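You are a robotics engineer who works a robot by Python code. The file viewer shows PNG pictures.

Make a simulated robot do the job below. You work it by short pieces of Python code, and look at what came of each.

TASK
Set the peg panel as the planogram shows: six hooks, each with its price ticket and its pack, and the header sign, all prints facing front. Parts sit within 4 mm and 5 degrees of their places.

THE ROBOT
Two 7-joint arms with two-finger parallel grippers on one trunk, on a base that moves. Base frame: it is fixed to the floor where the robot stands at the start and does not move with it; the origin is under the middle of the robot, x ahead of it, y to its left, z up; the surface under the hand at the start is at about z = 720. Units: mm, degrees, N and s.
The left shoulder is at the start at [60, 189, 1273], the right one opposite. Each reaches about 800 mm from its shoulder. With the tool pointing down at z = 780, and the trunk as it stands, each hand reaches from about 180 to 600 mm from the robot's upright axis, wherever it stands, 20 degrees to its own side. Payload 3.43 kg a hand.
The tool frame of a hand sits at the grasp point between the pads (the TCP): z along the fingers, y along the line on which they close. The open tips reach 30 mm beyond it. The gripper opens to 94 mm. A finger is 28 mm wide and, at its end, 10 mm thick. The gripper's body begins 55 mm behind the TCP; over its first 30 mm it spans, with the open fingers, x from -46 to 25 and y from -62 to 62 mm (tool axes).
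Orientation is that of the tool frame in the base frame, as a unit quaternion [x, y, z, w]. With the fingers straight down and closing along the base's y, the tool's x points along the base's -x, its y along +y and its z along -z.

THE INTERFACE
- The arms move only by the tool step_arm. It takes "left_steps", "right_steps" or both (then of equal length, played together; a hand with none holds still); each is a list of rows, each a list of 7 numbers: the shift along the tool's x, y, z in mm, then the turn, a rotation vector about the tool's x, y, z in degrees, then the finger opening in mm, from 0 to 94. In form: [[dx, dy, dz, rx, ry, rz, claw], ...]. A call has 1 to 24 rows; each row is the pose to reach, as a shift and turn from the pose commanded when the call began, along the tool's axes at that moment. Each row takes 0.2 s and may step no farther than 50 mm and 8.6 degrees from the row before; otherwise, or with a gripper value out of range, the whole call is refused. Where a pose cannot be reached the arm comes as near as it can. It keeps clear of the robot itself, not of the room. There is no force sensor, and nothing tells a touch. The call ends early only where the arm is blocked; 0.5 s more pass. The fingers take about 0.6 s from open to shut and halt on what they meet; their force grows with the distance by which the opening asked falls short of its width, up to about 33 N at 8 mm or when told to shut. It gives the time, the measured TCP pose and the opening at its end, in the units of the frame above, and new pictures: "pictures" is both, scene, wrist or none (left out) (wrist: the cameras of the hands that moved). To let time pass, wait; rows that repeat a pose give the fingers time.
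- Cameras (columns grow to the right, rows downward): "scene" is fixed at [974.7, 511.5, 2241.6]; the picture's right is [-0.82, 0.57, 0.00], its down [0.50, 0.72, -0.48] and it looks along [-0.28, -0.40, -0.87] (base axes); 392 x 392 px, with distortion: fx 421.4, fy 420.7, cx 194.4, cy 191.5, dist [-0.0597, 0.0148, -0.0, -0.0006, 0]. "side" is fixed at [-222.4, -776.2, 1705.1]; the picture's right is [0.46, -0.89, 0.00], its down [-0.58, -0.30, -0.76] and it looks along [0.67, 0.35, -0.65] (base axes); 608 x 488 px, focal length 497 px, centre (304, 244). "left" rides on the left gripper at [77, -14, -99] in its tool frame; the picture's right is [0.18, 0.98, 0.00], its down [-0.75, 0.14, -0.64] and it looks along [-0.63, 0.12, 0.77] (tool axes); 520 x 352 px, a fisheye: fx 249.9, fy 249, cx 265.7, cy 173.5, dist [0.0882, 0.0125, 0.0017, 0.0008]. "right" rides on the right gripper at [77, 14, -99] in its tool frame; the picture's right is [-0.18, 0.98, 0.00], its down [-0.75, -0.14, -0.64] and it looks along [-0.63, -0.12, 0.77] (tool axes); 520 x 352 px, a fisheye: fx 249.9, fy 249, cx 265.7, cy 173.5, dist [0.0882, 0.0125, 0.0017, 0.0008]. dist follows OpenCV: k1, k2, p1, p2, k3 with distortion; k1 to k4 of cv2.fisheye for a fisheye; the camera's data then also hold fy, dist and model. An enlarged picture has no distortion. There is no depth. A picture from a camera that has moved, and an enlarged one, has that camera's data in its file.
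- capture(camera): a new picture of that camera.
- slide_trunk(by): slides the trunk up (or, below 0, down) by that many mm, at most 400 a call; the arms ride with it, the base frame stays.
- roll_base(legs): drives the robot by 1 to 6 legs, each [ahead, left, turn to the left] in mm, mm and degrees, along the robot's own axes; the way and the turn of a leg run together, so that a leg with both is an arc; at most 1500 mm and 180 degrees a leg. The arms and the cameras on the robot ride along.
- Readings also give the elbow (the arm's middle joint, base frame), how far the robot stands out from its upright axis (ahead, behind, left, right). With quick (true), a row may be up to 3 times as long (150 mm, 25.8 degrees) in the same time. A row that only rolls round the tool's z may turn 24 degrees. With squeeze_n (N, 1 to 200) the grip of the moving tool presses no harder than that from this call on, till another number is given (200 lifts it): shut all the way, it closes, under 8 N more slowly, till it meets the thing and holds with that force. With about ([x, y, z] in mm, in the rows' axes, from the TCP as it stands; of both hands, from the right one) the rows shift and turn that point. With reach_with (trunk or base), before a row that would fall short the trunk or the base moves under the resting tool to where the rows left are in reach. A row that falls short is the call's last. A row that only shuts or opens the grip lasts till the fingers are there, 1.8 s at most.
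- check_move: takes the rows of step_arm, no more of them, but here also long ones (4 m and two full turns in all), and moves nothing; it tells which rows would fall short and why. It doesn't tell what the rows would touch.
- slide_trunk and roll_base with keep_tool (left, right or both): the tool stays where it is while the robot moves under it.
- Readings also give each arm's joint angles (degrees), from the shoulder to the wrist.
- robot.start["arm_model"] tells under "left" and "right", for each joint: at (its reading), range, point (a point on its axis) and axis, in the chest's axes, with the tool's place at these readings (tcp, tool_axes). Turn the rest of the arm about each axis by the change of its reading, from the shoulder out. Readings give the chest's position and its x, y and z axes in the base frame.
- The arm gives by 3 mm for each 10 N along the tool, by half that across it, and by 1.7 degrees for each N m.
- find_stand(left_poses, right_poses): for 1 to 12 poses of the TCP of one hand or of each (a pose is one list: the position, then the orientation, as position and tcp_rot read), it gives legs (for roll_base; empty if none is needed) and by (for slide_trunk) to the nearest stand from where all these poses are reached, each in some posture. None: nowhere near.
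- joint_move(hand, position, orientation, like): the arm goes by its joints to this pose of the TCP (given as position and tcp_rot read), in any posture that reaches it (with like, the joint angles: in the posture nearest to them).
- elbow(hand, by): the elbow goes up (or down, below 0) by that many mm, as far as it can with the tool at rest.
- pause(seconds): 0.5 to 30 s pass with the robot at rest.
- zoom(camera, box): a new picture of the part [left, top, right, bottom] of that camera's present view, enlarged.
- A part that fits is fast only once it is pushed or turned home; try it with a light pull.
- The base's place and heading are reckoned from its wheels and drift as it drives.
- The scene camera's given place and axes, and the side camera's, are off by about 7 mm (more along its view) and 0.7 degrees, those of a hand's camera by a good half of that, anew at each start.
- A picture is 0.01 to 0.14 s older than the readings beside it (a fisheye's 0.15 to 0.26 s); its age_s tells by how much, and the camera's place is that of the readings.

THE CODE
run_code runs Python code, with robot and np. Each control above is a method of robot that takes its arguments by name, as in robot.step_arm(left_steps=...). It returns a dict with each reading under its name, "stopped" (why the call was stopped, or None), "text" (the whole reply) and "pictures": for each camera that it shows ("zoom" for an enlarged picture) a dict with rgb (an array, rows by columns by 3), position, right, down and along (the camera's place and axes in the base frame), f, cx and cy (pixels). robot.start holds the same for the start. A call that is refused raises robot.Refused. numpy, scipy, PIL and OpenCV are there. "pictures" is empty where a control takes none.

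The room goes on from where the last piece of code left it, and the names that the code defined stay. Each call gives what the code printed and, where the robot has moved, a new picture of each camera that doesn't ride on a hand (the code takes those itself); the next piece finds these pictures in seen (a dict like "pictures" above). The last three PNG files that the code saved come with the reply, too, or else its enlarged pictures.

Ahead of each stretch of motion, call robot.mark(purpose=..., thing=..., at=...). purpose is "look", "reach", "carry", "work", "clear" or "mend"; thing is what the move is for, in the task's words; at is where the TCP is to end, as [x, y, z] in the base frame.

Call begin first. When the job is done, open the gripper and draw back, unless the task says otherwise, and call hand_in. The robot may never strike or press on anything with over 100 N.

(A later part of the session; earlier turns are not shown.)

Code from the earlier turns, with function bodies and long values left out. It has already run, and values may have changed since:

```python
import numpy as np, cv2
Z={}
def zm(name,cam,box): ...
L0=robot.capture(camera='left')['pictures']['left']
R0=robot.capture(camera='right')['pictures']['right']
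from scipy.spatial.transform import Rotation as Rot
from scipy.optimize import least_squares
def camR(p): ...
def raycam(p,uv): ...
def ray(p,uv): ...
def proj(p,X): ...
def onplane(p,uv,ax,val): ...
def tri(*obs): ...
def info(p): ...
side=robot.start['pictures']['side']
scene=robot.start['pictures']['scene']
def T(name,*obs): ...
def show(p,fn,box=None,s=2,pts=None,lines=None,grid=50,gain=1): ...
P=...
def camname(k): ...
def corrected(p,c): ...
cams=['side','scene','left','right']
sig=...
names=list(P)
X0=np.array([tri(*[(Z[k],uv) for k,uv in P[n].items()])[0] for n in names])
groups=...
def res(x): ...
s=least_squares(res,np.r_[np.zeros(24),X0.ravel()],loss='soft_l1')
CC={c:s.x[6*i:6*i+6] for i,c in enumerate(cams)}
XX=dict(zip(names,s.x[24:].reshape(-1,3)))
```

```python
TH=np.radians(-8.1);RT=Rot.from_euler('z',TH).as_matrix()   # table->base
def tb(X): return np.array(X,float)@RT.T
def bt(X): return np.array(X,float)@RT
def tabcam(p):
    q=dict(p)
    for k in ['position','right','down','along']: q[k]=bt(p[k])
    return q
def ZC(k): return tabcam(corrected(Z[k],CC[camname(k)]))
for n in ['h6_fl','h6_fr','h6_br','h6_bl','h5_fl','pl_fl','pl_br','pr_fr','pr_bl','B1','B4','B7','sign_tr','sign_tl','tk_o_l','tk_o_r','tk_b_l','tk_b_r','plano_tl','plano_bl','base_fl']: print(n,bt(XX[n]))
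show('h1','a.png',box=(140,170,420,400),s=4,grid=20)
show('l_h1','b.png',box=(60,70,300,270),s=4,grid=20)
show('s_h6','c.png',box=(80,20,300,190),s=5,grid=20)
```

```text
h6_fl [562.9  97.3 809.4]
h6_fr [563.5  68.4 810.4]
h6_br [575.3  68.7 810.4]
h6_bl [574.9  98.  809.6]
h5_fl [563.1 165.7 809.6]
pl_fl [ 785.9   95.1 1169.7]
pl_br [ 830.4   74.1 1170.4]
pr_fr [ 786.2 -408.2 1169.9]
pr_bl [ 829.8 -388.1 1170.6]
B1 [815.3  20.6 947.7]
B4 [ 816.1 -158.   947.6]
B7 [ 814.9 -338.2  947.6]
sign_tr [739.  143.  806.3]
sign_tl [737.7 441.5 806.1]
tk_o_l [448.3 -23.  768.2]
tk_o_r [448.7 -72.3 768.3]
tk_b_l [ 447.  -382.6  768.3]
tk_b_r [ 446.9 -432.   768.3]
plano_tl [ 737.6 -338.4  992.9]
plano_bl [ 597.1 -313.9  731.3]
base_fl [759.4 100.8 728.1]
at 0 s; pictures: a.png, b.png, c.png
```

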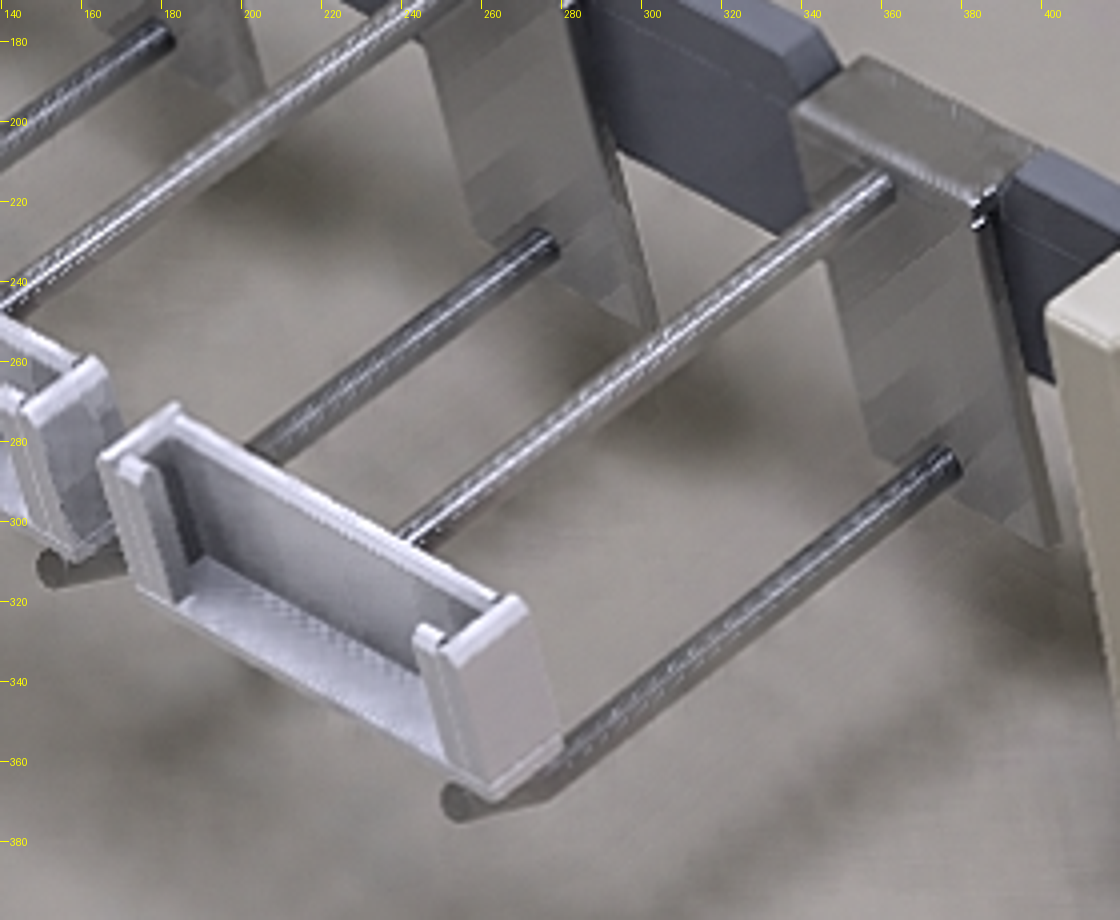

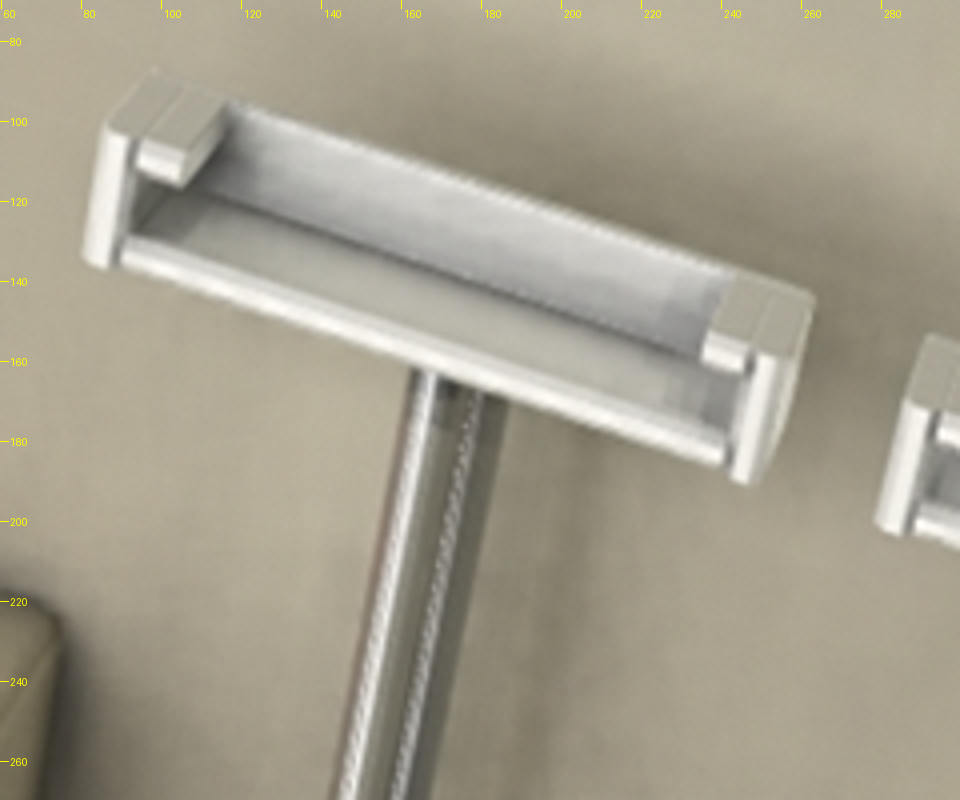

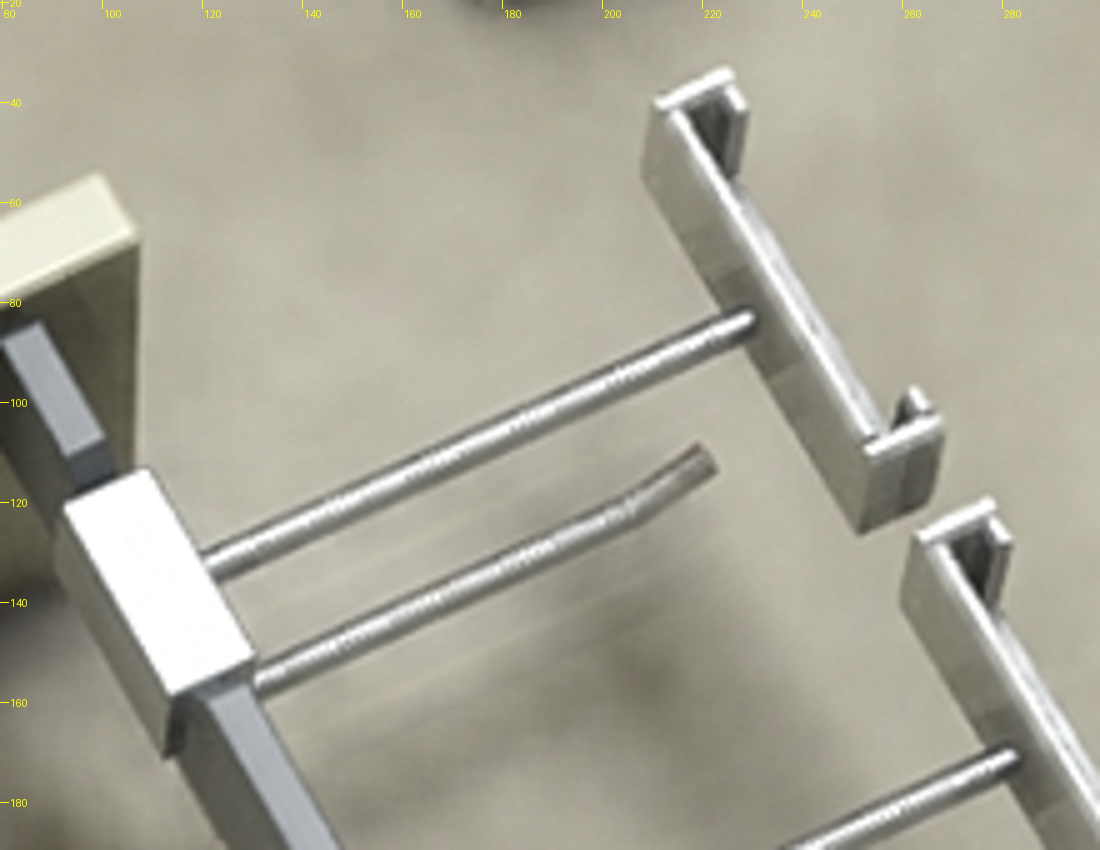

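```python
def TT(name,**obs):
    X,e=tri(*[(ZC(k),uv) for k,uv in obs.items()]);print(name,X,e);return X
TT('holder R back top',h1=(268,319),l_h1=(84,135),s_h6=(210,40))
TT('holder R front top',h1=(252,333),l_h1=(89,102),s_h6=(226,33))
TT('holder L back top',h1=(183,271),l_h1=(246,190),s_h6=(253,109))
TT('holder L front top',h1=(165,284),l_h1=(254,159),s_h6=(268,104))
TT('holder R front bot',h1=(263,369),l_h1=(97,87))
TT('holder R back bot',h1=(280,356),s_h6=(208,55))
TT('lip R in top',h1=(245,326),l_h1=(105,110),s_h6=(228,41))
TT('tip',h1=(254,370),s_h6=(221,111))
TT('bend',h1=(276,365),s_h6=(206,122))
for n,uv in dict(uproot=(359,216),lowroot=(376,286),platebot=(400,306)).items(): print(n,onplane(ZC('h1'),uv,0,563))
print('up at holder',onplane(ZC('s_h6'),(229,83),1,83), 'up root',onplane(ZC('s_h6'),(120,133),1,83),'low',onplane(ZC('s_h6'),(131,157),1,83))
print('up side',onplane(ZC('h1'),(243,301),1,83),onplane(ZC('h1'),(359,216),1,83),onplane(ZC('h1'),(376,286),1,83),onplane(ZC('h1'),(276,365),1,83))
print('saddle back bottom',onplane(ZC('s_h6'),(112,171),0,575))
print('rail bottom rack',onplane(ZC('h1'),(295,207),0,566), 'tooth top',onplane(ZC('h1'),(333,184),0,566))
show('pA','a.png',box=(40,160,340,360),s=4,grid=20,gain=1.4)
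show('pB','b.png',box=(30,100,330,300),s=4,grid=20,gain=1.4)
zm('r_rail','right',[262,205,347,255])
show('r_rail','c.png',s=2,gain=1.3)
```

```text
holder R back top [482.5  55.5 815.5] [0.5 0.5 0.9]
holder R front top [471.7  55.4 815.2] [0.4 0.7 0.5]
holder L back top [482.4 110.4 815.8] [0.4 0.6 0.6]
holder L front top [472.  111.  814.9] [0.2 0.3 0.3]
holder R front bot [473.   54.4 793.2] [0.3 0.3]
holder R back bot [483.   54.5 793.3] [0. 0.]
lip R in top [472.9  60.9 815.2] [0.3 0.6 0.4]
tip [487.3  82.7 765.9] [0. 0.]
bend [498.7  82.7 760.2] [0.5 0.5]
uproot [563.   84.5 804.8]
lowroot [563.   82.2 762.6]
platebot [563.   67.4 757.7]
up at holder [484.2  83.  805.6] up root [562.8  83.  808. ] low [553.7  83.  761.4]
up side [490.3  83.  805.8] [561.9  83.  806.3] [563.6  83.  761.8] [499.6  83.  759.5]
saddle back bottom [575.   96.1 787.9]
rail bottom rack [566.  135.1 783.3] tooth top [566.  102.8 813.2]
at 0 s; pictures: a.png, b.png, c.png
```

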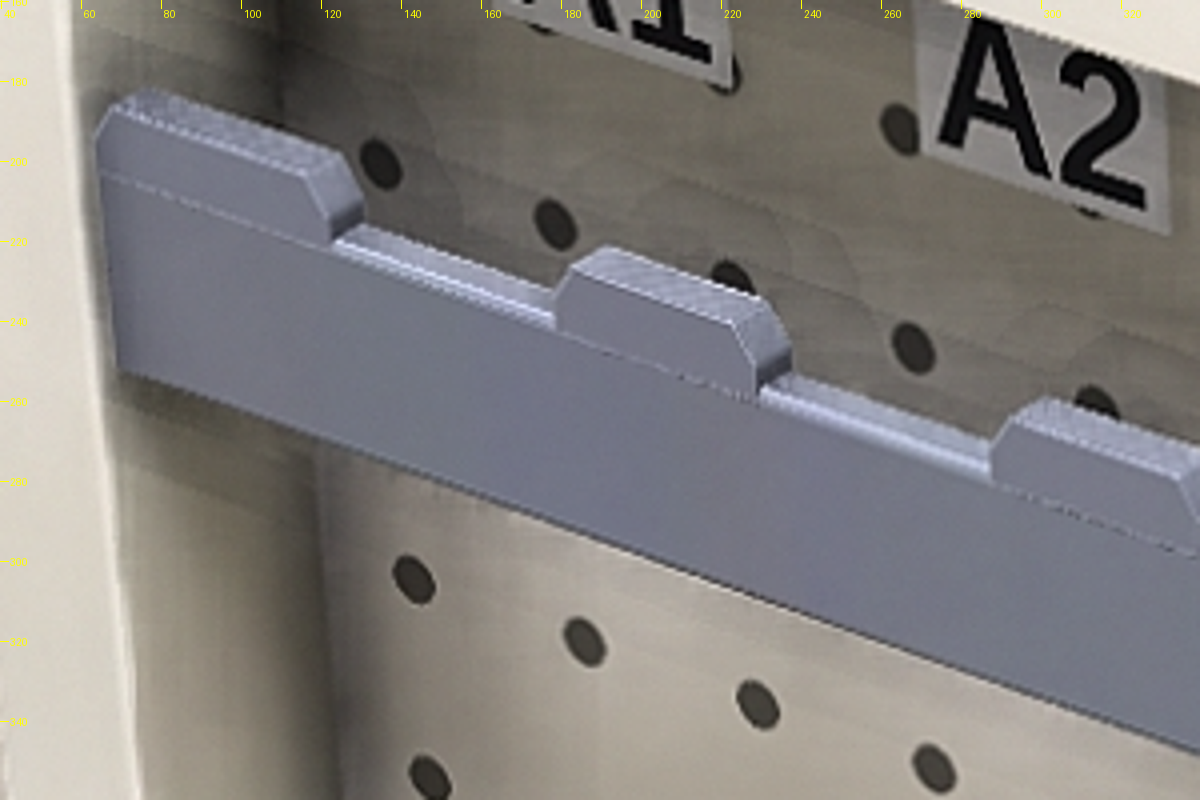

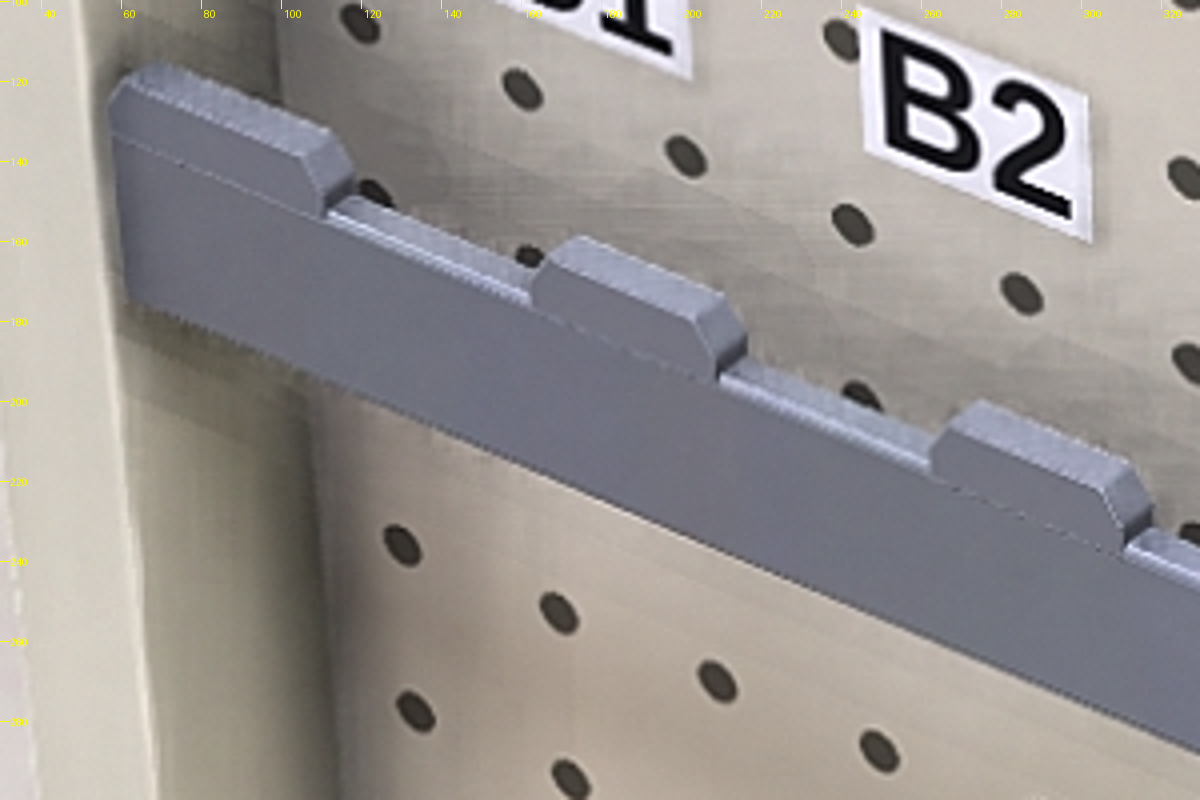

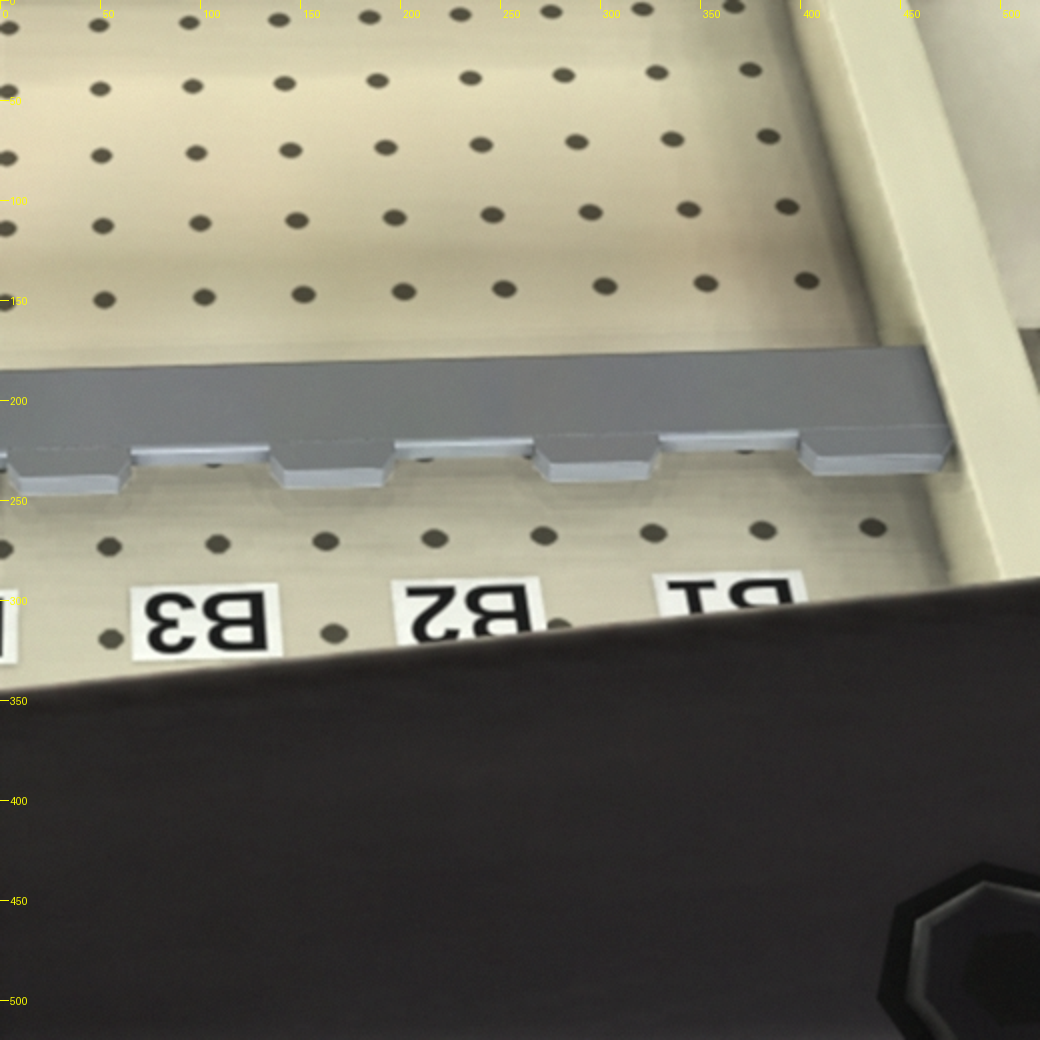

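```python
TT('B1 notch left bottom',pB=(111,154),r_rail=(400,214))
TT('B1 notch right bottom',pB=(163,177),r_rail=(329,217))
TT('B2 notch left bottom',pB=(209,195.5),r_rail=(267,218))
TT('B2 notch right bottom',pB=(262,219),r_rail=(197,220))
TT('tooth top fl',pB=(167,164),r_rail=(324,229))
TT('tooth top bl',pB=(175,158.5),r_rail=(323,239))
TT('tooth top fr',pB=(203,179),r_rail=(275,231))
TT('tooth top br',pB=(211,173),r_rail=(274,240))
TT('rail bottom left',pB=(61,174),r_rail=(463,173))
for n,uv in dict(A1l=(123,221.5),A1r=(178,242),A2l=(229,259),A2r=(287,280),tooth=(183,226),bot=(69,251)).items(): print(n,onplane(ZC('pA'),uv,0,791))
for n,uv in dict(A5r=(98,239),A6l=(157,261),A6r=(227,281),A7l=(290,306),A7r=(362,328),beamlow=(457,234),beamtop=(466,211)).items(): print(n,onplane(ZC('pA2'),uv,0,791))
TT('plano tr',plano=(529,214),s_p=(163,0))
TT('plano bl',op=(527,353),r_tk2=(374,427))
TT('plano br',plano=(392,464),r_gy=(136,386))
TT('plano base fr',plano=(353,470),r_gy=(155,347))
TT('plano base fl',op=(512,423),r_tk2=(342,376))
print('base bl',onplane(ZC('s_top1'),(194,45),2,727))
zm('s_pl','scene',[95,120,171,196]);zm('s_pl2','scene',[80,48,166,134]);zm('plb','side',[300,190,400,270]);
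```

```text
B1 notch left bottom [786.7  38.8 920.6] [0.3 0.3]
B1 notch right bottom [786.8   6.6 920.5] [0.3 0.3]
B2 notch left bottom [786.3 -21.6 920.9] [0.1 0.1]
B2 notch right bottom [786.  -53.5 920.8] [0.2 0.2]
tooth top fl [786.    3.1 928.7] [0.4 0.4]
tooth top bl [792.    3.  929.1] [0. 0.]
tooth top fr [785.6 -19.1 929.2] [0.3 0.3]
tooth top br [791.4 -19.2 929.6] [0.2 0.2]
rail bottom left [786.7  72.7 896.9] [0.3 0.3]
A1l [ 791.    42.2 1108.4]
A1r [ 791.    10.9 1107.7]
A2l [ 791.   -17.6 1108.1]
A2r [ 791.   -49.3 1107.8]
tooth [ 791.     7.4 1116.2]
bot [ 791.    76.5 1084.3]
A5r [ 791.  -231.  1108.7]
A6l [ 791.  -258.8 1108.1]
A6r [ 791.  -290.8 1110. ]
A7l [ 791.  -319.2 1108.8]
A7r [ 791.  -350.7 1110.1]
beamlow [ 791.  -384.8 1161.3]
beamtop [ 791.  -387.2 1171.4]
plano tr [ 667.3 -747.4  987.6] [3.5 3.5]
plano bl [ 596.5 -313.9  731.4] [0.6 0.6]
plano br [ 526.4 -728.3  730.2] [1.6 1.6]
plano base fr [ 499.3 -699.1  728.7] [0.8 0.8]
plano base fl [ 565.7 -327.8  724.8] [0.8 0.8]
base bl [ 722.7 -355.   727. ]
at 0 s; pictures: 035_zoom.png, 036_zoom.png, 037_zoom.png
```

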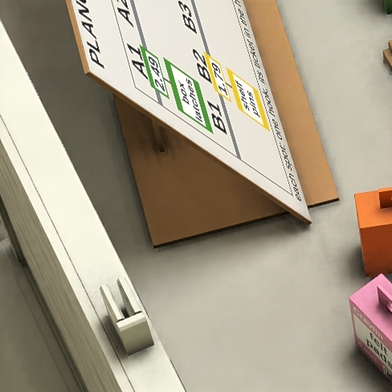

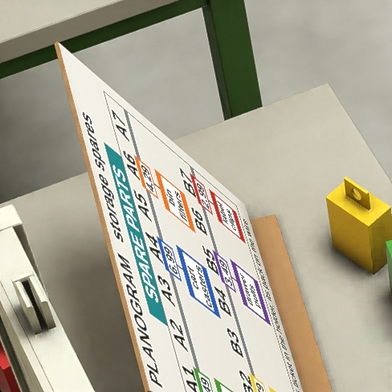

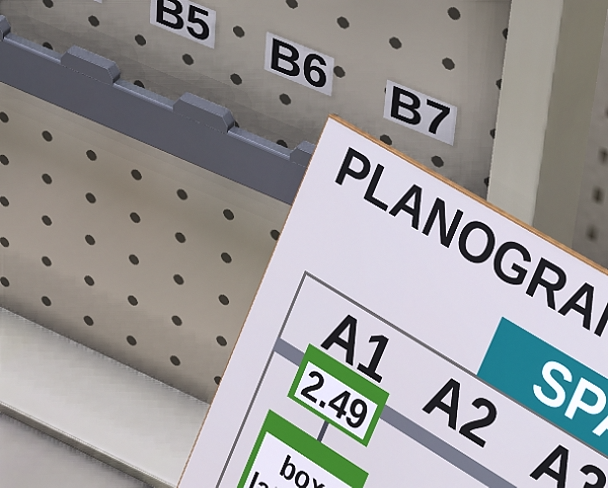

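```python
sideC=tabcam(corrected(side,CC['side']));sceneC=tabcam(corrected(scene,CC['scene']))
for n,uv in dict(fr=(152,67),fl=(313,319),br=(32,108),nb_f=(136,38),nb_b=(24,80)).items(): print(n,onplane(sceneC,uv,2,723))
print('fr',onplane(ZC('s_pl2'),(330,85),2,723),'br',onplane(sideC,(566,316),2,723),'bl',onplane(sideC,(187,156),2,723))
print('edge',onplane(ZC('r_tk2'),(260,14),2,723),onplane(ZC('s_tk1'),(353,290),2,723))
zm('gr','side',[0,0,200,200]);zm('s_gr','scene',[215,30,335,190]);zm('s_rob','scene',[220,40,392,280]);
```

```text
fr [ 374.1 -847.3  723. ]
fl [372.8 539.5 723. ]
br [ 984.7 -868.2  723. ]
nb_f [  361.8 -1080.3   723. ]
nb_b [  970.2 -1063.4   723. ]
fr [ 369.1 -851.2  723. ] br [ 980.8 -853.1  723. ] bl [973.3 533.4 723. ]
edge [ 372.2 -323.1  723. ] [369.7  -5.1 723. ]
at 0 s; pictures: 038_zoom.png, 039_zoom.png, 040_zoom.png
```

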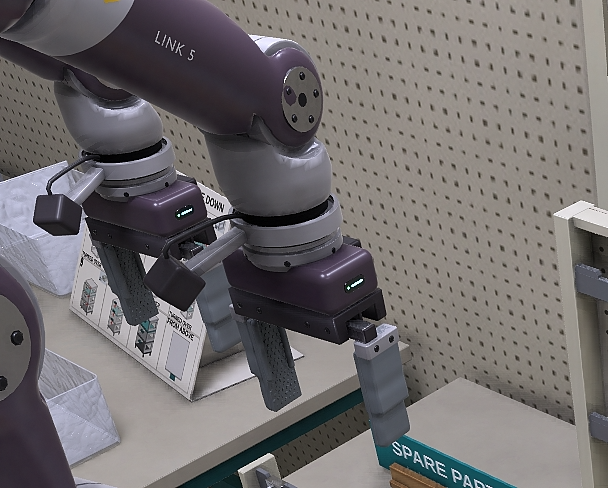

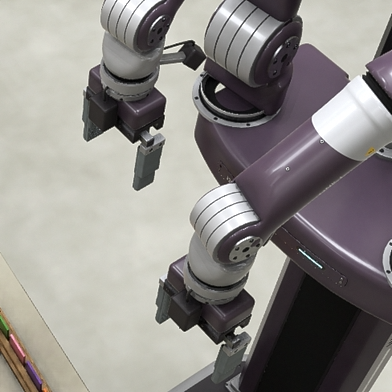

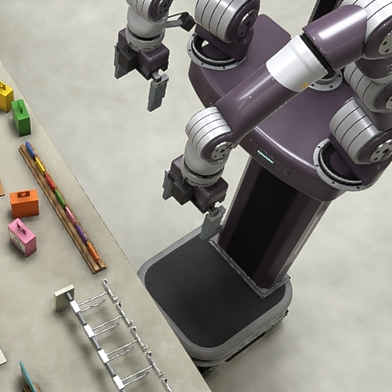

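```python
def pose_of(r,h): return np.array(r[h+'_position'],float),Rot.from_quat(r[h+'_tcp_rot']).as_matrix()
def boxl(lo,hi,p=np.zeros(3),R=np.eye(3)):
    x0,y0,z0=lo;x1,y1,z1=hi
    L=[[(x0,y0,z0),(x1,y0,z0),(x1,y1,z0),(x0,y1,z0),(x0,y0,z0)],[(x0,y0,z1),(x1,y0,z1),(x1,y1,z1),(x0,y1,z1),(x0,y0,z1)]]
    L+=[[(x,y,z0),(x,y,z1)] for x in (x0,x1) for y in (y0,y1)]
    return [np.array(l,float)@R.T+p for l in L]
ln=[]
for h,sg in (('left',-1),('right',1)):
    p,R=pose_of(robot.start,h)
    ln+=boxl((-14,47,-45),(14,57,30),p,R)+boxl((-14,-57,-45),(14,-47,30),p,R)+boxl((-46,-62,-85),(25,62,-55),p,R)
    ln+=boxl((65,sg*14-15,-125),(100,sg*14+15,-90),p,R)
    for z,r in ((-125,42),(-160,45)):
        a=np.linspace(0,2*np.pi,17);ln.append(np.c_[r*np.cos(a),r*np.sin(a),a*0+z]@R.T+p)
show(corrected(Z['gr'],CC['side']),'a.png',box=(0,40,450,480),s=2.5,lines=ln,gain=1.4)
show(corrected(Z['s_gr'],CC['scene']),'b.png',box=(50,0,300,392),s=3,lines=ln,gain=1.4)
p,R=pose_of(robot.start,'right')
ln=[]
for y in (47,-47):
    for z in range(-50,31,10): ln.append(np.array([(-14,y,z),(14,y,z)])@R.T+p)
show(corrected(R0,CC['right']),'c.png',s=2.5,lines=ln,gain=1.4)
```

```text
at 0 s; pictures: a.png, b.png, c.png
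```

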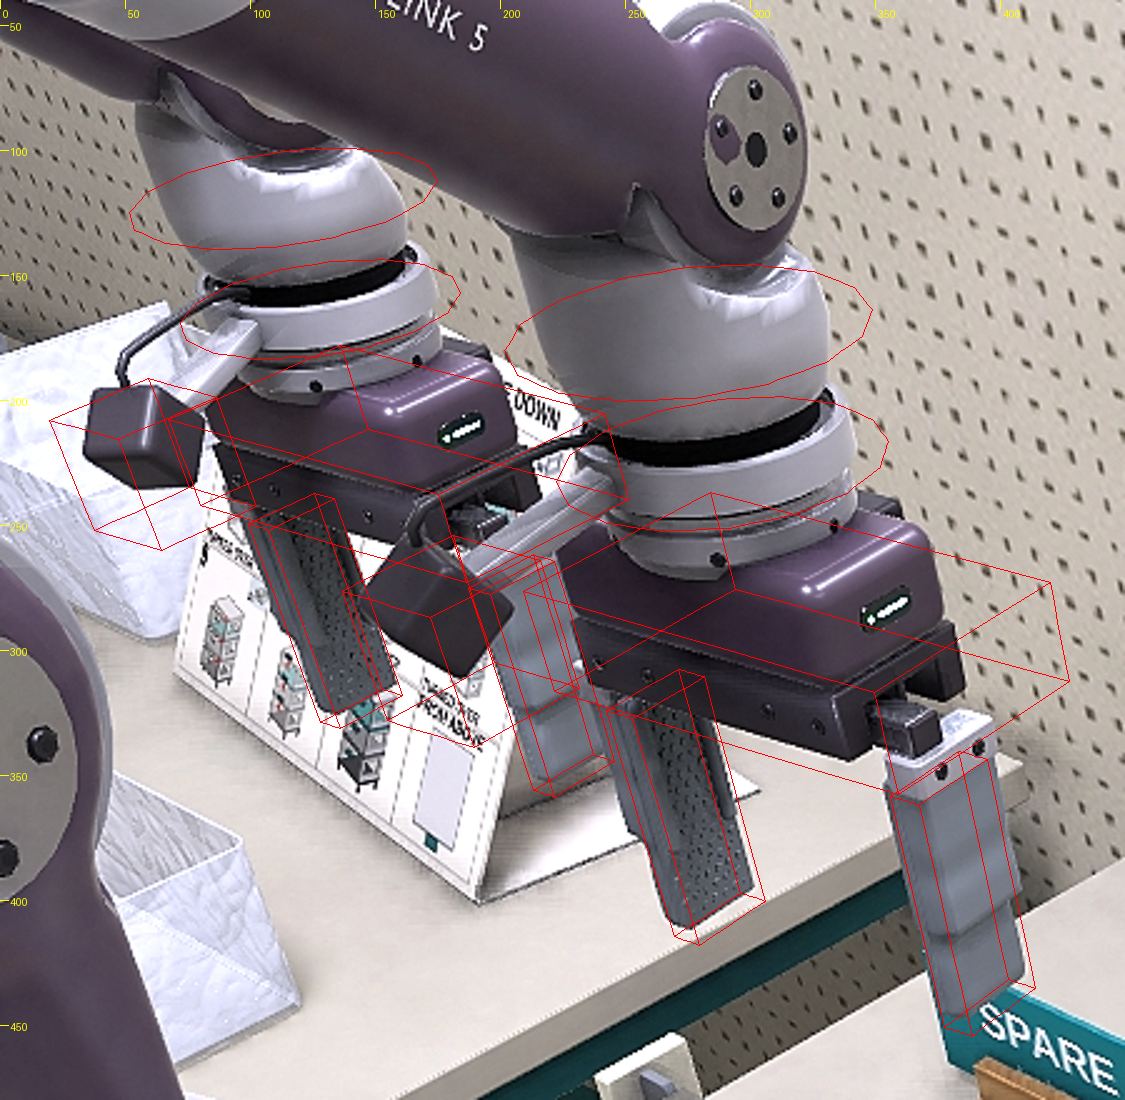

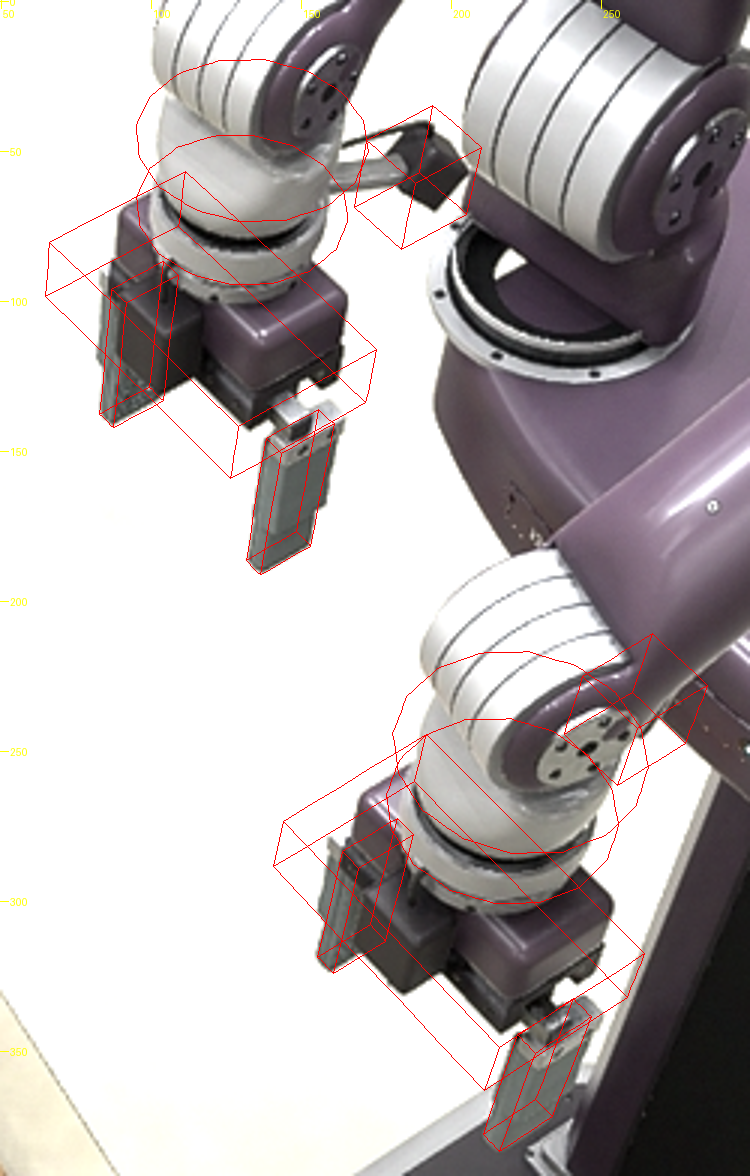

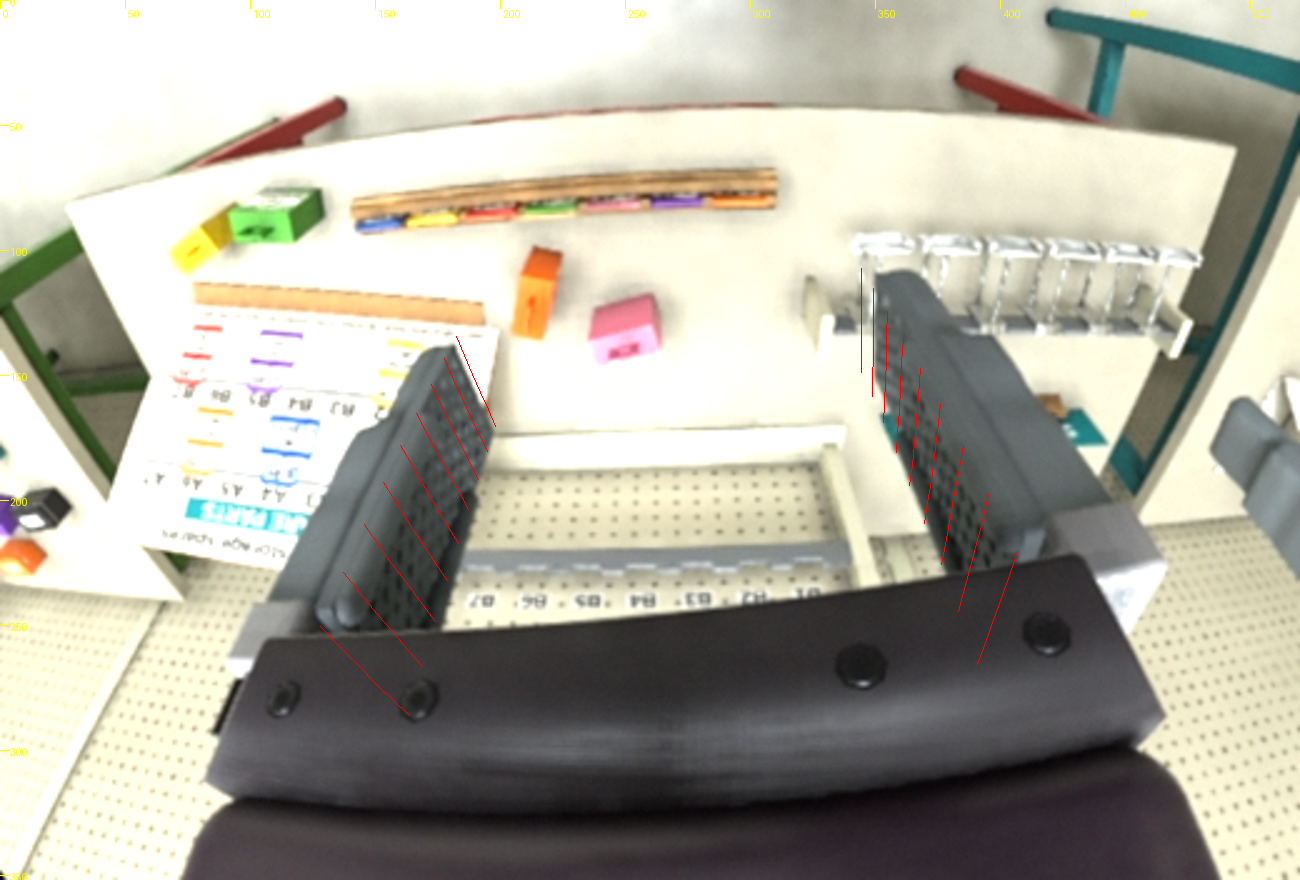

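```python
AM=robot.start['arm_model']
def rodr(a,t):
    K=np.array([[0,-a[2],a[1]],[a[2],0,-a[0]],[-a[1],a[0],0]]);return np.eye(3)+np.sin(t)*K+(1-np.cos(t))*K@K
ARM={}
for h in ('left','right'):
    m=AM[h];ax=np.array(m['axis']);ax/=np.linalg.norm(ax,axis=1,keepdims=True)
    U,_,Vt=np.linalg.svd(np.array(m['tool_axes']).T)
    ARM[h]=dict(at=np.array(m['at']),rng=np.array(m['range']),pt=np.array(m['point']),ax=ax,tcp=np.array(m['tcp']),R=U@Vt)
def fk(h,q,full=False):
    m=ARM[h];R=np.eye(3);t=np.zeros(3);pts=[];axs=[]
    for i in range(7):
        pts.append(R@m['pt'][i]+t);axs.append(R@m['ax'][i])
        Ri=rodr(m['ax'][i],np.radians(q[i]-m['at'][i]));ti=m['pt'][i]-Ri@m['pt'][i]
        t=R@ti+t;R=R@Ri
    if full: return R@m['tcp']+t,R@m['R'],np.array(pts),np.array(axs)
    return R@m['tcp']+t,R@m['R']
def ik(h,p,R,q0,it=80,mg=2):
    q=np.array(q0,float);lo,hi=ARM[h]['rng'].T
    for k in range(it):
        pp,RR,pts,axs=fk(h,q,True)
        e=np.r_[p-pp,200*Rot.from_matrix(R@RR.T).as_rotvec()]
        if np.linalg.norm(e)<0.05: break
        J=np.vstack([np.cross(axs,pp-pts).T,200*axs.T]);free=np.ones(7,bool)
        ee=e*min(1,80/np.linalg.norm(e))
        for _ in range(3):
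            Jf=J*free;dq=np.degrees(Jf.T@np.linalg.solve(Jf@Jf.T+25*np.eye(6),ee))
            bad=((q+dq<lo+mg)&(dq<0))|((q+dq>hi-mg)&(dq>0))
            if not (bad&free).any(): break
            free&=~bad
        q=np.clip(q+dq,lo+mg,hi-mg)
    return q,np.linalg.norm(e)
Rdown=np.array([[-1,0,0],[0,1,0],[0,0,-1.]]).T
def ori(head=0,tilt=0,roll=0):
    # tool pointing down, tilted forward by tilt, heading head; roll about the tool's z
    return Rot.from_euler('z',head,degrees=True).as_matrix()@Rot.from_euler('y',-tilt,degrees=True).as_matrix()@Rdown@Rot.from_euler('z',roll,degrees=True).as_matrix()
def tochest(st,p,R):
    Rz=Rot.from_euler('z',st[2],degrees=True).as_matrix()
    return Rz.T@(np.array(p,float)-[st[0],st[1],st[3]]),Rz.T@R
def test(st,h,p,R,q0=None):
    pc,Rc=tochest(st,p,R);q,e=ik(h,pc,Rc,ARM[h]['at'] if q0 is None else q0);return q,e
poses=[('hook1','left',(528,425,786),ori(0,18)),('hook6','left',(528,83,786),ori(0,18)),
('B7','left',(748,-337,899),ori(0,18)),('B2','left',(748,-37,899),ori(0,18)),('A6','left',(748,-277,1089),ori(0,18)),('A1','left',(748,22,1115),ori(0,18)),
('tk orange','right',(448,-47,785),ori(0,0,90)),('tk orange-','right',(448,-47,785),ori(0,0,-90)),('tk blue','right',(448,-407,785),ori(0,0,90)),('tk blue-','right',(448,-407,785),ori(0,0,-90)),
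('tA1','right',(697,22,1180),ori(0,0,90)),('tA1-','right',(697,22,1180),ori(0,0,-90)),('tB2','right',(697,-37,965),ori(0,0,90)),('tB7','right',(697,-337,965),ori(0,0,90)),
('green','right',(415,-519,757),ori(-9,70)),('yellow','right',(430,-618,757),ori(22,70)),('orange','right',(536,-268,760),ori(72,48)),
('pA1','right',(735,22,1020),ori(0,70)),('pB2','right',(735,-37,830),ori(0,70)),('pA6','right',(735,-277,1020),ori(0,65)),
('sign','left',(738,292,815),ori(0,0,90)),('signtop','left',(808,-157,1290),ori(0,0,90))]
for st in [(200,-130,0,1200),(200,-130,0,1273)]:
    print(st)
    for n,h,p,R in poses:
        q,e=test(st,h,p,R);print('  ',n,np.round(q),round(e,1))
```

```text
(200, -130, 0, 1200)
   hook1 [  61.   60.   39.   59.   52.   20. -110.] 0.0
   hook6 [  7.  51.  47. 104.  -3. -40.  -4.] 0.0
   B7 [-43.  94. -12.  33. -15.  52.  51.] 1.0
   B2 [-13.  54.  14.  86. -26.   9.  38.] 0.0
   A6 [-38.  56.  -4.  63. -14.  51.  46.] 4.3
   A1 [-5. 31.  2. 97. -3. 33.  7.] 0.0
   tk orange [-55.  57.  30.  92.   6.   1. 139.] 0.0
   tk orange- [-55.  60.  25.  96.  -4.  -1. -31.] 0.0
   tk blue [ 25.  48.  48. 105.   0. -21.  65.] 0.0
   tk blue- [  25.   48.   48.  105.    0.  -21. -115.] 0.0
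   tA1 [-38.  42. -19.  98.   0.  53. 128.] 89.7
   tA1- [-38.  47. -20.  86.   0.  53. -52.] 57.5
   tB2 [-33.  59.   4.  68.   0.  49. 123.] 0.0
   tB7 [ 2. 43. 13. 90.  0. 34. 88.] 0.0
   green [101.  80.  55.  67. -84. -71. -24.] 0.0
   yellow [  91.  108.   -9.   73. -116.  -73.    7.] 0.0
   orange [  22.   50.   90.   31.   73.   50. -163.] 18.9
   pA1 [ -50.   34.   65.   40. -108.   49.  139.] 0.0
   pB2 [-45.  80.  25.  61.  50. -60. -11.] 0.0
   pA6 [ -8.  12.  63.  91.   9. -52.  -2.] 0.0
   sign [  26.   86.   -1.   51.   -0.   44. -116.] 0.0
   signtop [-21.  12.   2.  97.   0.  50. -69.] 171.5
(200, -130, 0, 1273)
   hook1 [  61.   94.   -6.   78. -109.  -16.   50.] 0.0
   hook6 [  7.  67.  45.  91.  -3. -41.  -4.] 0.0
   B7 [-43.  99.  -6.  29. -17.  43.  53.] 14.0
   B2 [-13.  60.  27.  70. -34.   7.  46.] 0.0
   A6 [-38.  62.  -3.  63. -16.  45.  48.] 0.0
   A1 [-5. 37.  6. 98. -4. 22.  9.] 0.0
   tk orange [-55.  68.  36.  75.   4.   1. 141.] 0.0
   tk orange- [-55.  71.  30.  80.  -3.  -1. -31.] 0.0
   tk blue [ 25.  64.  48.  90.   0. -22.  65.] 0.0
   tk blue- [  25.   63.   48.   90.    0.  -22. -115.] 0.0
   tA1 [-38.  42.   6.  71.   0.  52. 128.] 39.9
   tA1- [-38.  42.   6.  71.   0.  52. -52.] 39.9
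   tB2 [-33.  68.   6.  63.   0.  43. 123.] 0.0
   tB7 [ 2. 53. 16. 85.  0. 27. 88.] 0.0
   green [101. 100.  46.  51. -86. -70. -18.] 0.0
   yellow [  91.  130.  -14.   45. -118.  -78.   18.] 0.0
   orange [ 22.  82.  46.  62. -85. -48. -13.] 0.0
   pA1 [ -48.   48.   45.   57. -119.   44.  153.] 28.6
   pB2 [-45. 100.  16.  47.  51. -58. -14.] 0.0
   pA6 [ -8.  20.  79.  70.   9. -53.  -2.] 0.0
   sign [  26.  107.   -8.   30.   -0.   50. -116.] 0.0
   signtop [-21.  18.   2.  98.   0.  50. -69.] 161.9
at 0 s; pictures: none, as the robot has not moved
```

```python
print(robot.start['left_tcp_rot'],robot.start['left_position'],robot.start['pictures']['side']['along'].tolist(),L0['along'].tolist())
from scipy import ndimage as ndi
def blobs(p,rad=12,thr=0.72,amin=8,amax=900):
    g=cv2.cvtColor(p['rgb'],cv2.COLOR_RGB2GRAY).astype(np.float32)
    g=cv2.GaussianBlur(g,(0,0),0.7)
    bg=cv2.morphologyEx(g,cv2.MORPH_CLOSE,cv2.getStructuringElement(cv2.MORPH_ELLIPSE,(2*rad+1,2*rad+1)))
    q=g/np.maximum(bg,1);lab,n=ndi.label(q<thr);out=[]
    for i,sl in enumerate(ndi.find_objects(lab)):
        m=lab[sl]==i+1;a=m.sum()
        if a<amin or a>amax or sl[0].start<2 or sl[1].start<2 or sl[0].stop>g.shape[0]-2 or sl[1].stop>g.shape[1]-2: continue
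        s2=(slice(sl[0].start-2,sl[0].stop+2),slice(sl[1].start-2,sl[1].stop+2))
        m2=ndi.binary_dilation(lab[s2]==i+1,iterations=1);w=np.clip(0.93-q[s2],0,1)*m2
        yy,xx=np.mgrid[s2];c=np.array([(w*xx).sum(),(w*yy).sum()])/w.sum()
        y,x=np.nonzero(m);C=np.cov(x,y)+np.eye(2)/12;ev=np.linalg.eigvalsh(C)
        fill=a/(4*np.pi*np.sqrt(max(ev[0]*ev[1],1e-6)))
        if fill<0.9 or ev[1]/ev[0]>12: continue
        out.append([c[0],c[1],a])
    return np.array(out).reshape(-1,3)
for k in ['pB','pA','pA2','r_rail','r_p']:
    b=blobs(Z[k]);c=ZC(k);X=np.array([onplane(c,uv,0,815.3) for uv in b[:,:2]])
    X=X[(X[:,1]<70)&(X[:,1]>-385)&(X[:,2]>730)&(X[:,2]<1160)]
    print(k,len(X));print(np.sort(X[:,1]).round(1));print(np.sort(X[:,2]).round(1))
```

```text
[0.001, 1.0, 0.0, -0.001] [400.1, 105.1, 1213.3] [0.6719, 0.3514, -0.6519] [0.6306, 0.1168, -0.7673]
pB 96
[-221.5 -221.5 -196.2 -196.2 -196.2 -196.2 -196.2 -196.2 -196.2 -196.2 -196.1 -183.9 -170.9 -170.9 -170.9 -170.8 -170.8 -170.8 -170.8 -145.6 -145.6 -145.5
 -145.5 -145.5 -145.4 -145.4 -145.4 -122.3 -120.2 -120.2 -120.2 -120.1 -120.1 -120.1 -120.1 -120.   -94.8  -94.8  -94.8  -94.8  -94.7  -94.7  -94.7  -94.7
  -69.7  -69.7  -69.7  -69.7  -69.6  -69.6  -69.6  -69.6  -69.6  -60.7  -44.4  -44.3  -44.3  -44.2  -44.2  -44.2  -44.2  -44.2  -19.1  -19.   -19.   -19.
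  -18.9  -18.9  -18.9  -18.9  -18.8  -18.8    1.     6.3    6.4    6.5    6.5    6.5    6.5    6.6   31.6   31.7   31.8   31.8   31.8   31.8   31.9   32.4
   57.    57.    57.1   57.1   57.1   57.2   57.2   57.2]
[ 748.9  748.9  748.9  748.9  748.9  774.3  774.3  774.4  774.4  774.4  774.4  774.4  799.8  799.8  799.8  799.8  799.8  799.8  799.8  799.8  799.8  825.2
  825.2  825.2  825.2  825.2  825.2  825.2  825.2  825.2  825.2  825.2  825.2  850.6  850.6  850.6  850.6  850.6  850.6  850.6  850.6  850.6  850.6  850.6
  850.6  900.5  900.6  900.6  900.8  902.6  902.6  902.6  902.7  902.8  926.6  926.6  926.7  926.7  926.7  926.7  926.7  926.7  926.7  926.7  926.7  952.
  952.1  952.1  952.1  952.1  977.4  977.5  977.5  977.5  977.5  977.5  977.5  977.5  977.5  977.5  977.5 1002.6 1002.7 1002.7 1002.7 1002.7 1002.7 1002.7
 1002.7 1028.1 1028.1 1028.1 1028.1 1028.1 1053.5 1053.5]
pA 40
[-184.  -170.9 -145.6 -145.6 -120.3 -120.3 -120.2  -94.9  -94.9  -94.9  -69.8  -69.8  -69.8  -69.8  -60.9  -44.6  -44.5  -44.5  -44.5  -19.2  -19.1  -19.1
  -19.1  -19.     0.9    6.2    6.2    6.2    6.2   31.4   31.5   31.5   31.6   31.6   56.8   56.8   56.8   56.9   56.9   56.9]
[ 977.7  977.7 1002.9 1002.9 1002.9 1002.9 1002.9 1028.3 1028.3 1028.3 1028.3 1028.3 1028.3 1028.3 1028.3 1053.7 1053.7 1053.7 1053.7 1053.7 1053.7 1053.7
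 1053.7 1053.7 1053.7 1096.1 1096.2 1096.2 1104.4 1104.5 1104.5 1104.5 1104.5 1104.5 1105.7 1105.8 1129.8 1129.8 1129.9 1129.9]
pA2 34
[-369.6 -348.4 -348.3 -348.3 -323.  -323.  -323.  -307.4 -297.7 -297.7 -297.7 -297.7 -272.3 -272.3 -272.3 -272.3 -247.2 -247.  -247.  -247.  -246.9 -245.7
 -221.6 -221.6 -221.6 -221.6 -196.3 -196.3 -196.2 -196.2 -196.2 -196.2 -184.1 -171. ]
[ 977.6  977.7 1002.8 1002.8 1002.9 1002.9 1028.2 1028.2 1028.3 1028.3 1028.3 1028.3 1028.3 1053.6 1053.6 1053.6 1053.6 1053.7 1053.7 1053.7 1096.1 1096.1
 1096.2 1104.4 1104.4 1104.5 1104.7 1105.7 1105.7 1105.8 1129.8 1129.8 1129.9 1144.1]
r_rail 50
[-119.6 -119.6 -119.6 -119.6 -119.6 -119.6 -119.6  -94.2  -94.2  -94.2  -94.2  -94.2  -94.2  -69.1  -69.1  -69.1  -69.1  -69.   -69.   -69.   -43.7  -43.7
  -43.7  -43.7  -43.7  -43.7  -42.7  -18.5  -18.4  -18.4  -18.3  -18.3  -18.3  -18.3    7.     7.     7.     7.     7.     7.    32.3   32.4   32.4   32.4
   32.4   57.7   57.7   57.7   57.7   57.7]
[748.9 748.9 749.  749.  749.  749.  774.3 774.4 774.4 774.4 774.4 774.4 774.5 774.5 799.7 799.8 799.8 799.8 799.8 799.9 799.9 799.9 825.1 825.2 825.2 825.2
 825.2 825.2 825.3 825.3 850.5 850.5 850.6 850.6 850.6 850.6 850.6 850.6 926.5 926.5 926.5 926.6 926.6 926.6 926.6 926.7 950.7 951.9 951.9 952.8]
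r_p 4
[-348.1 -243.1   32.2   58.4]
[850.  902.1 926.  976.9]
at 0 s; pictures: none, as the robot has not moved
```

```python
c=ZC('s_back')
def vert(c,top,bot,z0=723.5):
    B=onplane(c,bot,2,z0);o,d=ray(c,top);t=((B-o)[:2]@d[:2])/(d[:2]@d[:2]);return B,o+t*d
print('blue',vert(c,(143,123),(170,174)),vert(c,(171,89),(191,158)))
print('purple',vert(c,(167,325),(193,383)),vert(c,(214,319),(238,378)))
print('red',vert(c,(213,184),(252,246)))
for n,L in dict(blue=[(58,73),(84,42),(171,89),(143,123)],purple=[(166,237),(213,232),(214,319),(167,325)],red=[(184,135),(213,184)]).items():
    Q=np.array([onplane(c,uv,2,797) for uv in L]);print(n,Q.mean(0),np.linalg.norm(np.diff(Q,axis=0),axis=1),[np.degrees(np.arctan2(d[1],d[0])).round(1) for d in np.diff(Q,axis=0)]);print(Q)
for g,ks in dict(green=['g_fl','g_fr','g_br','g_bl'],yellow=['y_fl','y_fr','y_br','y_bl'],orange=['o_fl','o_fr','o_br','o_bl'],pink=['p_1','p_2','p_3','p_4']).items():
    Q=np.array([bt(XX[k]) for k in ks]);w=(Q[0]-Q[1]+Q[3]-Q[2])/2;d=(Q[3]-Q[0]+Q[2]-Q[1])/2
    print(g,Q.mean(0),np.linalg.norm(w).round(1),np.linalg.norm(d).round(1),'head',(np.degrees(np.arctan2(w[1],w[0]))-90).round(1),np.degrees(np.arctan2(d[1],d[0])).round(1))
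# green tab
TT('tab tl',gy=(142,92),r_gy=(313,273),s_tk2=(170,146));TT('tab tr',gy=(213,147),r_gy=(243,269),s_tk2=(158,113))
for n,uv in dict(hole=(175,139),holel=(161,129),holer=(190,150),tabbl=(139,131),tabbr=(210,186)).items():
    cc=ZC('gy');o,d=ray(cc,uv);nn=np.array([np.cos(np.radians(-9)),np.sin(np.radians(-9)),0]);p0=np.array([422.6,-518.5,797])-1.5*nn
    print(n,o+d*((p0-o)@nn)/(d@nn))
# ticket strip
for n,uv in dict(railtop=(449,360),railtop2=(462,350),basetop=(440,391),basebot=(439,403),backrail=(474,331),backrail2=(487,318)).items(): print(n,onplane(ZC('t2'),uv,1,-441))
TT('strip end',t2=(440,391),r_tk2=(51,149))
TT('strip rail',t2=(449,360),r_tk2=(45,168))
TT('strip rail in',t2=(462,349),r_tk2=(50,188))
```

```text
blue (array([ 859. , -673.6,  723.5]), array([ 862.8, -673.6,  787.2])) (array([ 839.4, -681. ,  723.5]), array([ 833.9, -680.8,  803. ]))
purple (array([ 907.1, -480.7,  723.5]), array([ 906.5, -480.7,  798.2])) (array([ 876. , -469.7,  723.5]), array([ 875.1, -469.7,  799. ]))
red (array([ 825.9, -579. ,  723.5]), array([ 835.7, -579.4,  805.1]))
blue [ 869.8 -713.1  797. ] [33.8 86.7 36.4] [np.float64(-143.0), np.float64(120.6), np.float64(36.4)]
[[ 904.8 -740.6  797. ]
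 [ 877.8 -760.9  797. ]
 [ 833.7 -686.3  797. ]
 [ 863.  -664.8  797. ]]
purple [ 878.4 -513.4  797. ] [33.9 77.5 33.2] [np.float64(160.3), np.float64(71.2), np.float64(-18.3)]
[[ 882.  -556.   797. ]
 [ 850.  -544.6  797. ]
 [ 875.  -471.3  797. ]
 [ 906.5 -481.7  797. ]]
red [ 837.4 -613.   797. ] [53.7] [np.float64(94.2)]
[[ 839.4 -639.8  797. ]
 [ 835.4 -586.3  797. ]]
green [ 423.1 -518.7  797.6] 69.1 33.3 head -9.4 -9.2
yellow [ 436.4 -615.6  797.2] 59.9 32.4 head 22.2 22.2
orange [ 539.8 -254.8  796.5] 69.5 33.6 head 72.6 72.3
pink [ 588.6 -166.1  796.9] 69.3 32.5 head 13.5 13.9
tab tl [ 425.1 -502.   819.9] [0.2 1.4 1.3]
tab tr [ 419.8 -534.5  822.6] [0.6 0.7 0.2]
hole [ 421.  -518.8  811.1]
holel [ 422.  -512.5  810.4]
holer [ 420.  -525.5  811.7]
tabbl [ 423.5 -503.1  799.2]
tabbr [ 418.4 -535.3  800.7]
railtop [ 445.  -441.   728.2]
railtop2 [ 453.8 -441.   724.1]
basetop [ 439.3 -441.   714.6]
basebot [ 438.9 -441.   707.2]
backrail [ 461.9 -441.   727. ]
backrail2 [ 470.9 -441.   724.9]
strip end [ 429.6 -446.4  730. ] [1.2 1.2]
strip rail [ 435.2 -446.2  742.8] [1.3 1.3]
strip rail in [ 444.  -447.3  742.1] [0.1 0.1]
at 0 s; pictures: none, as the robot has not moved
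```

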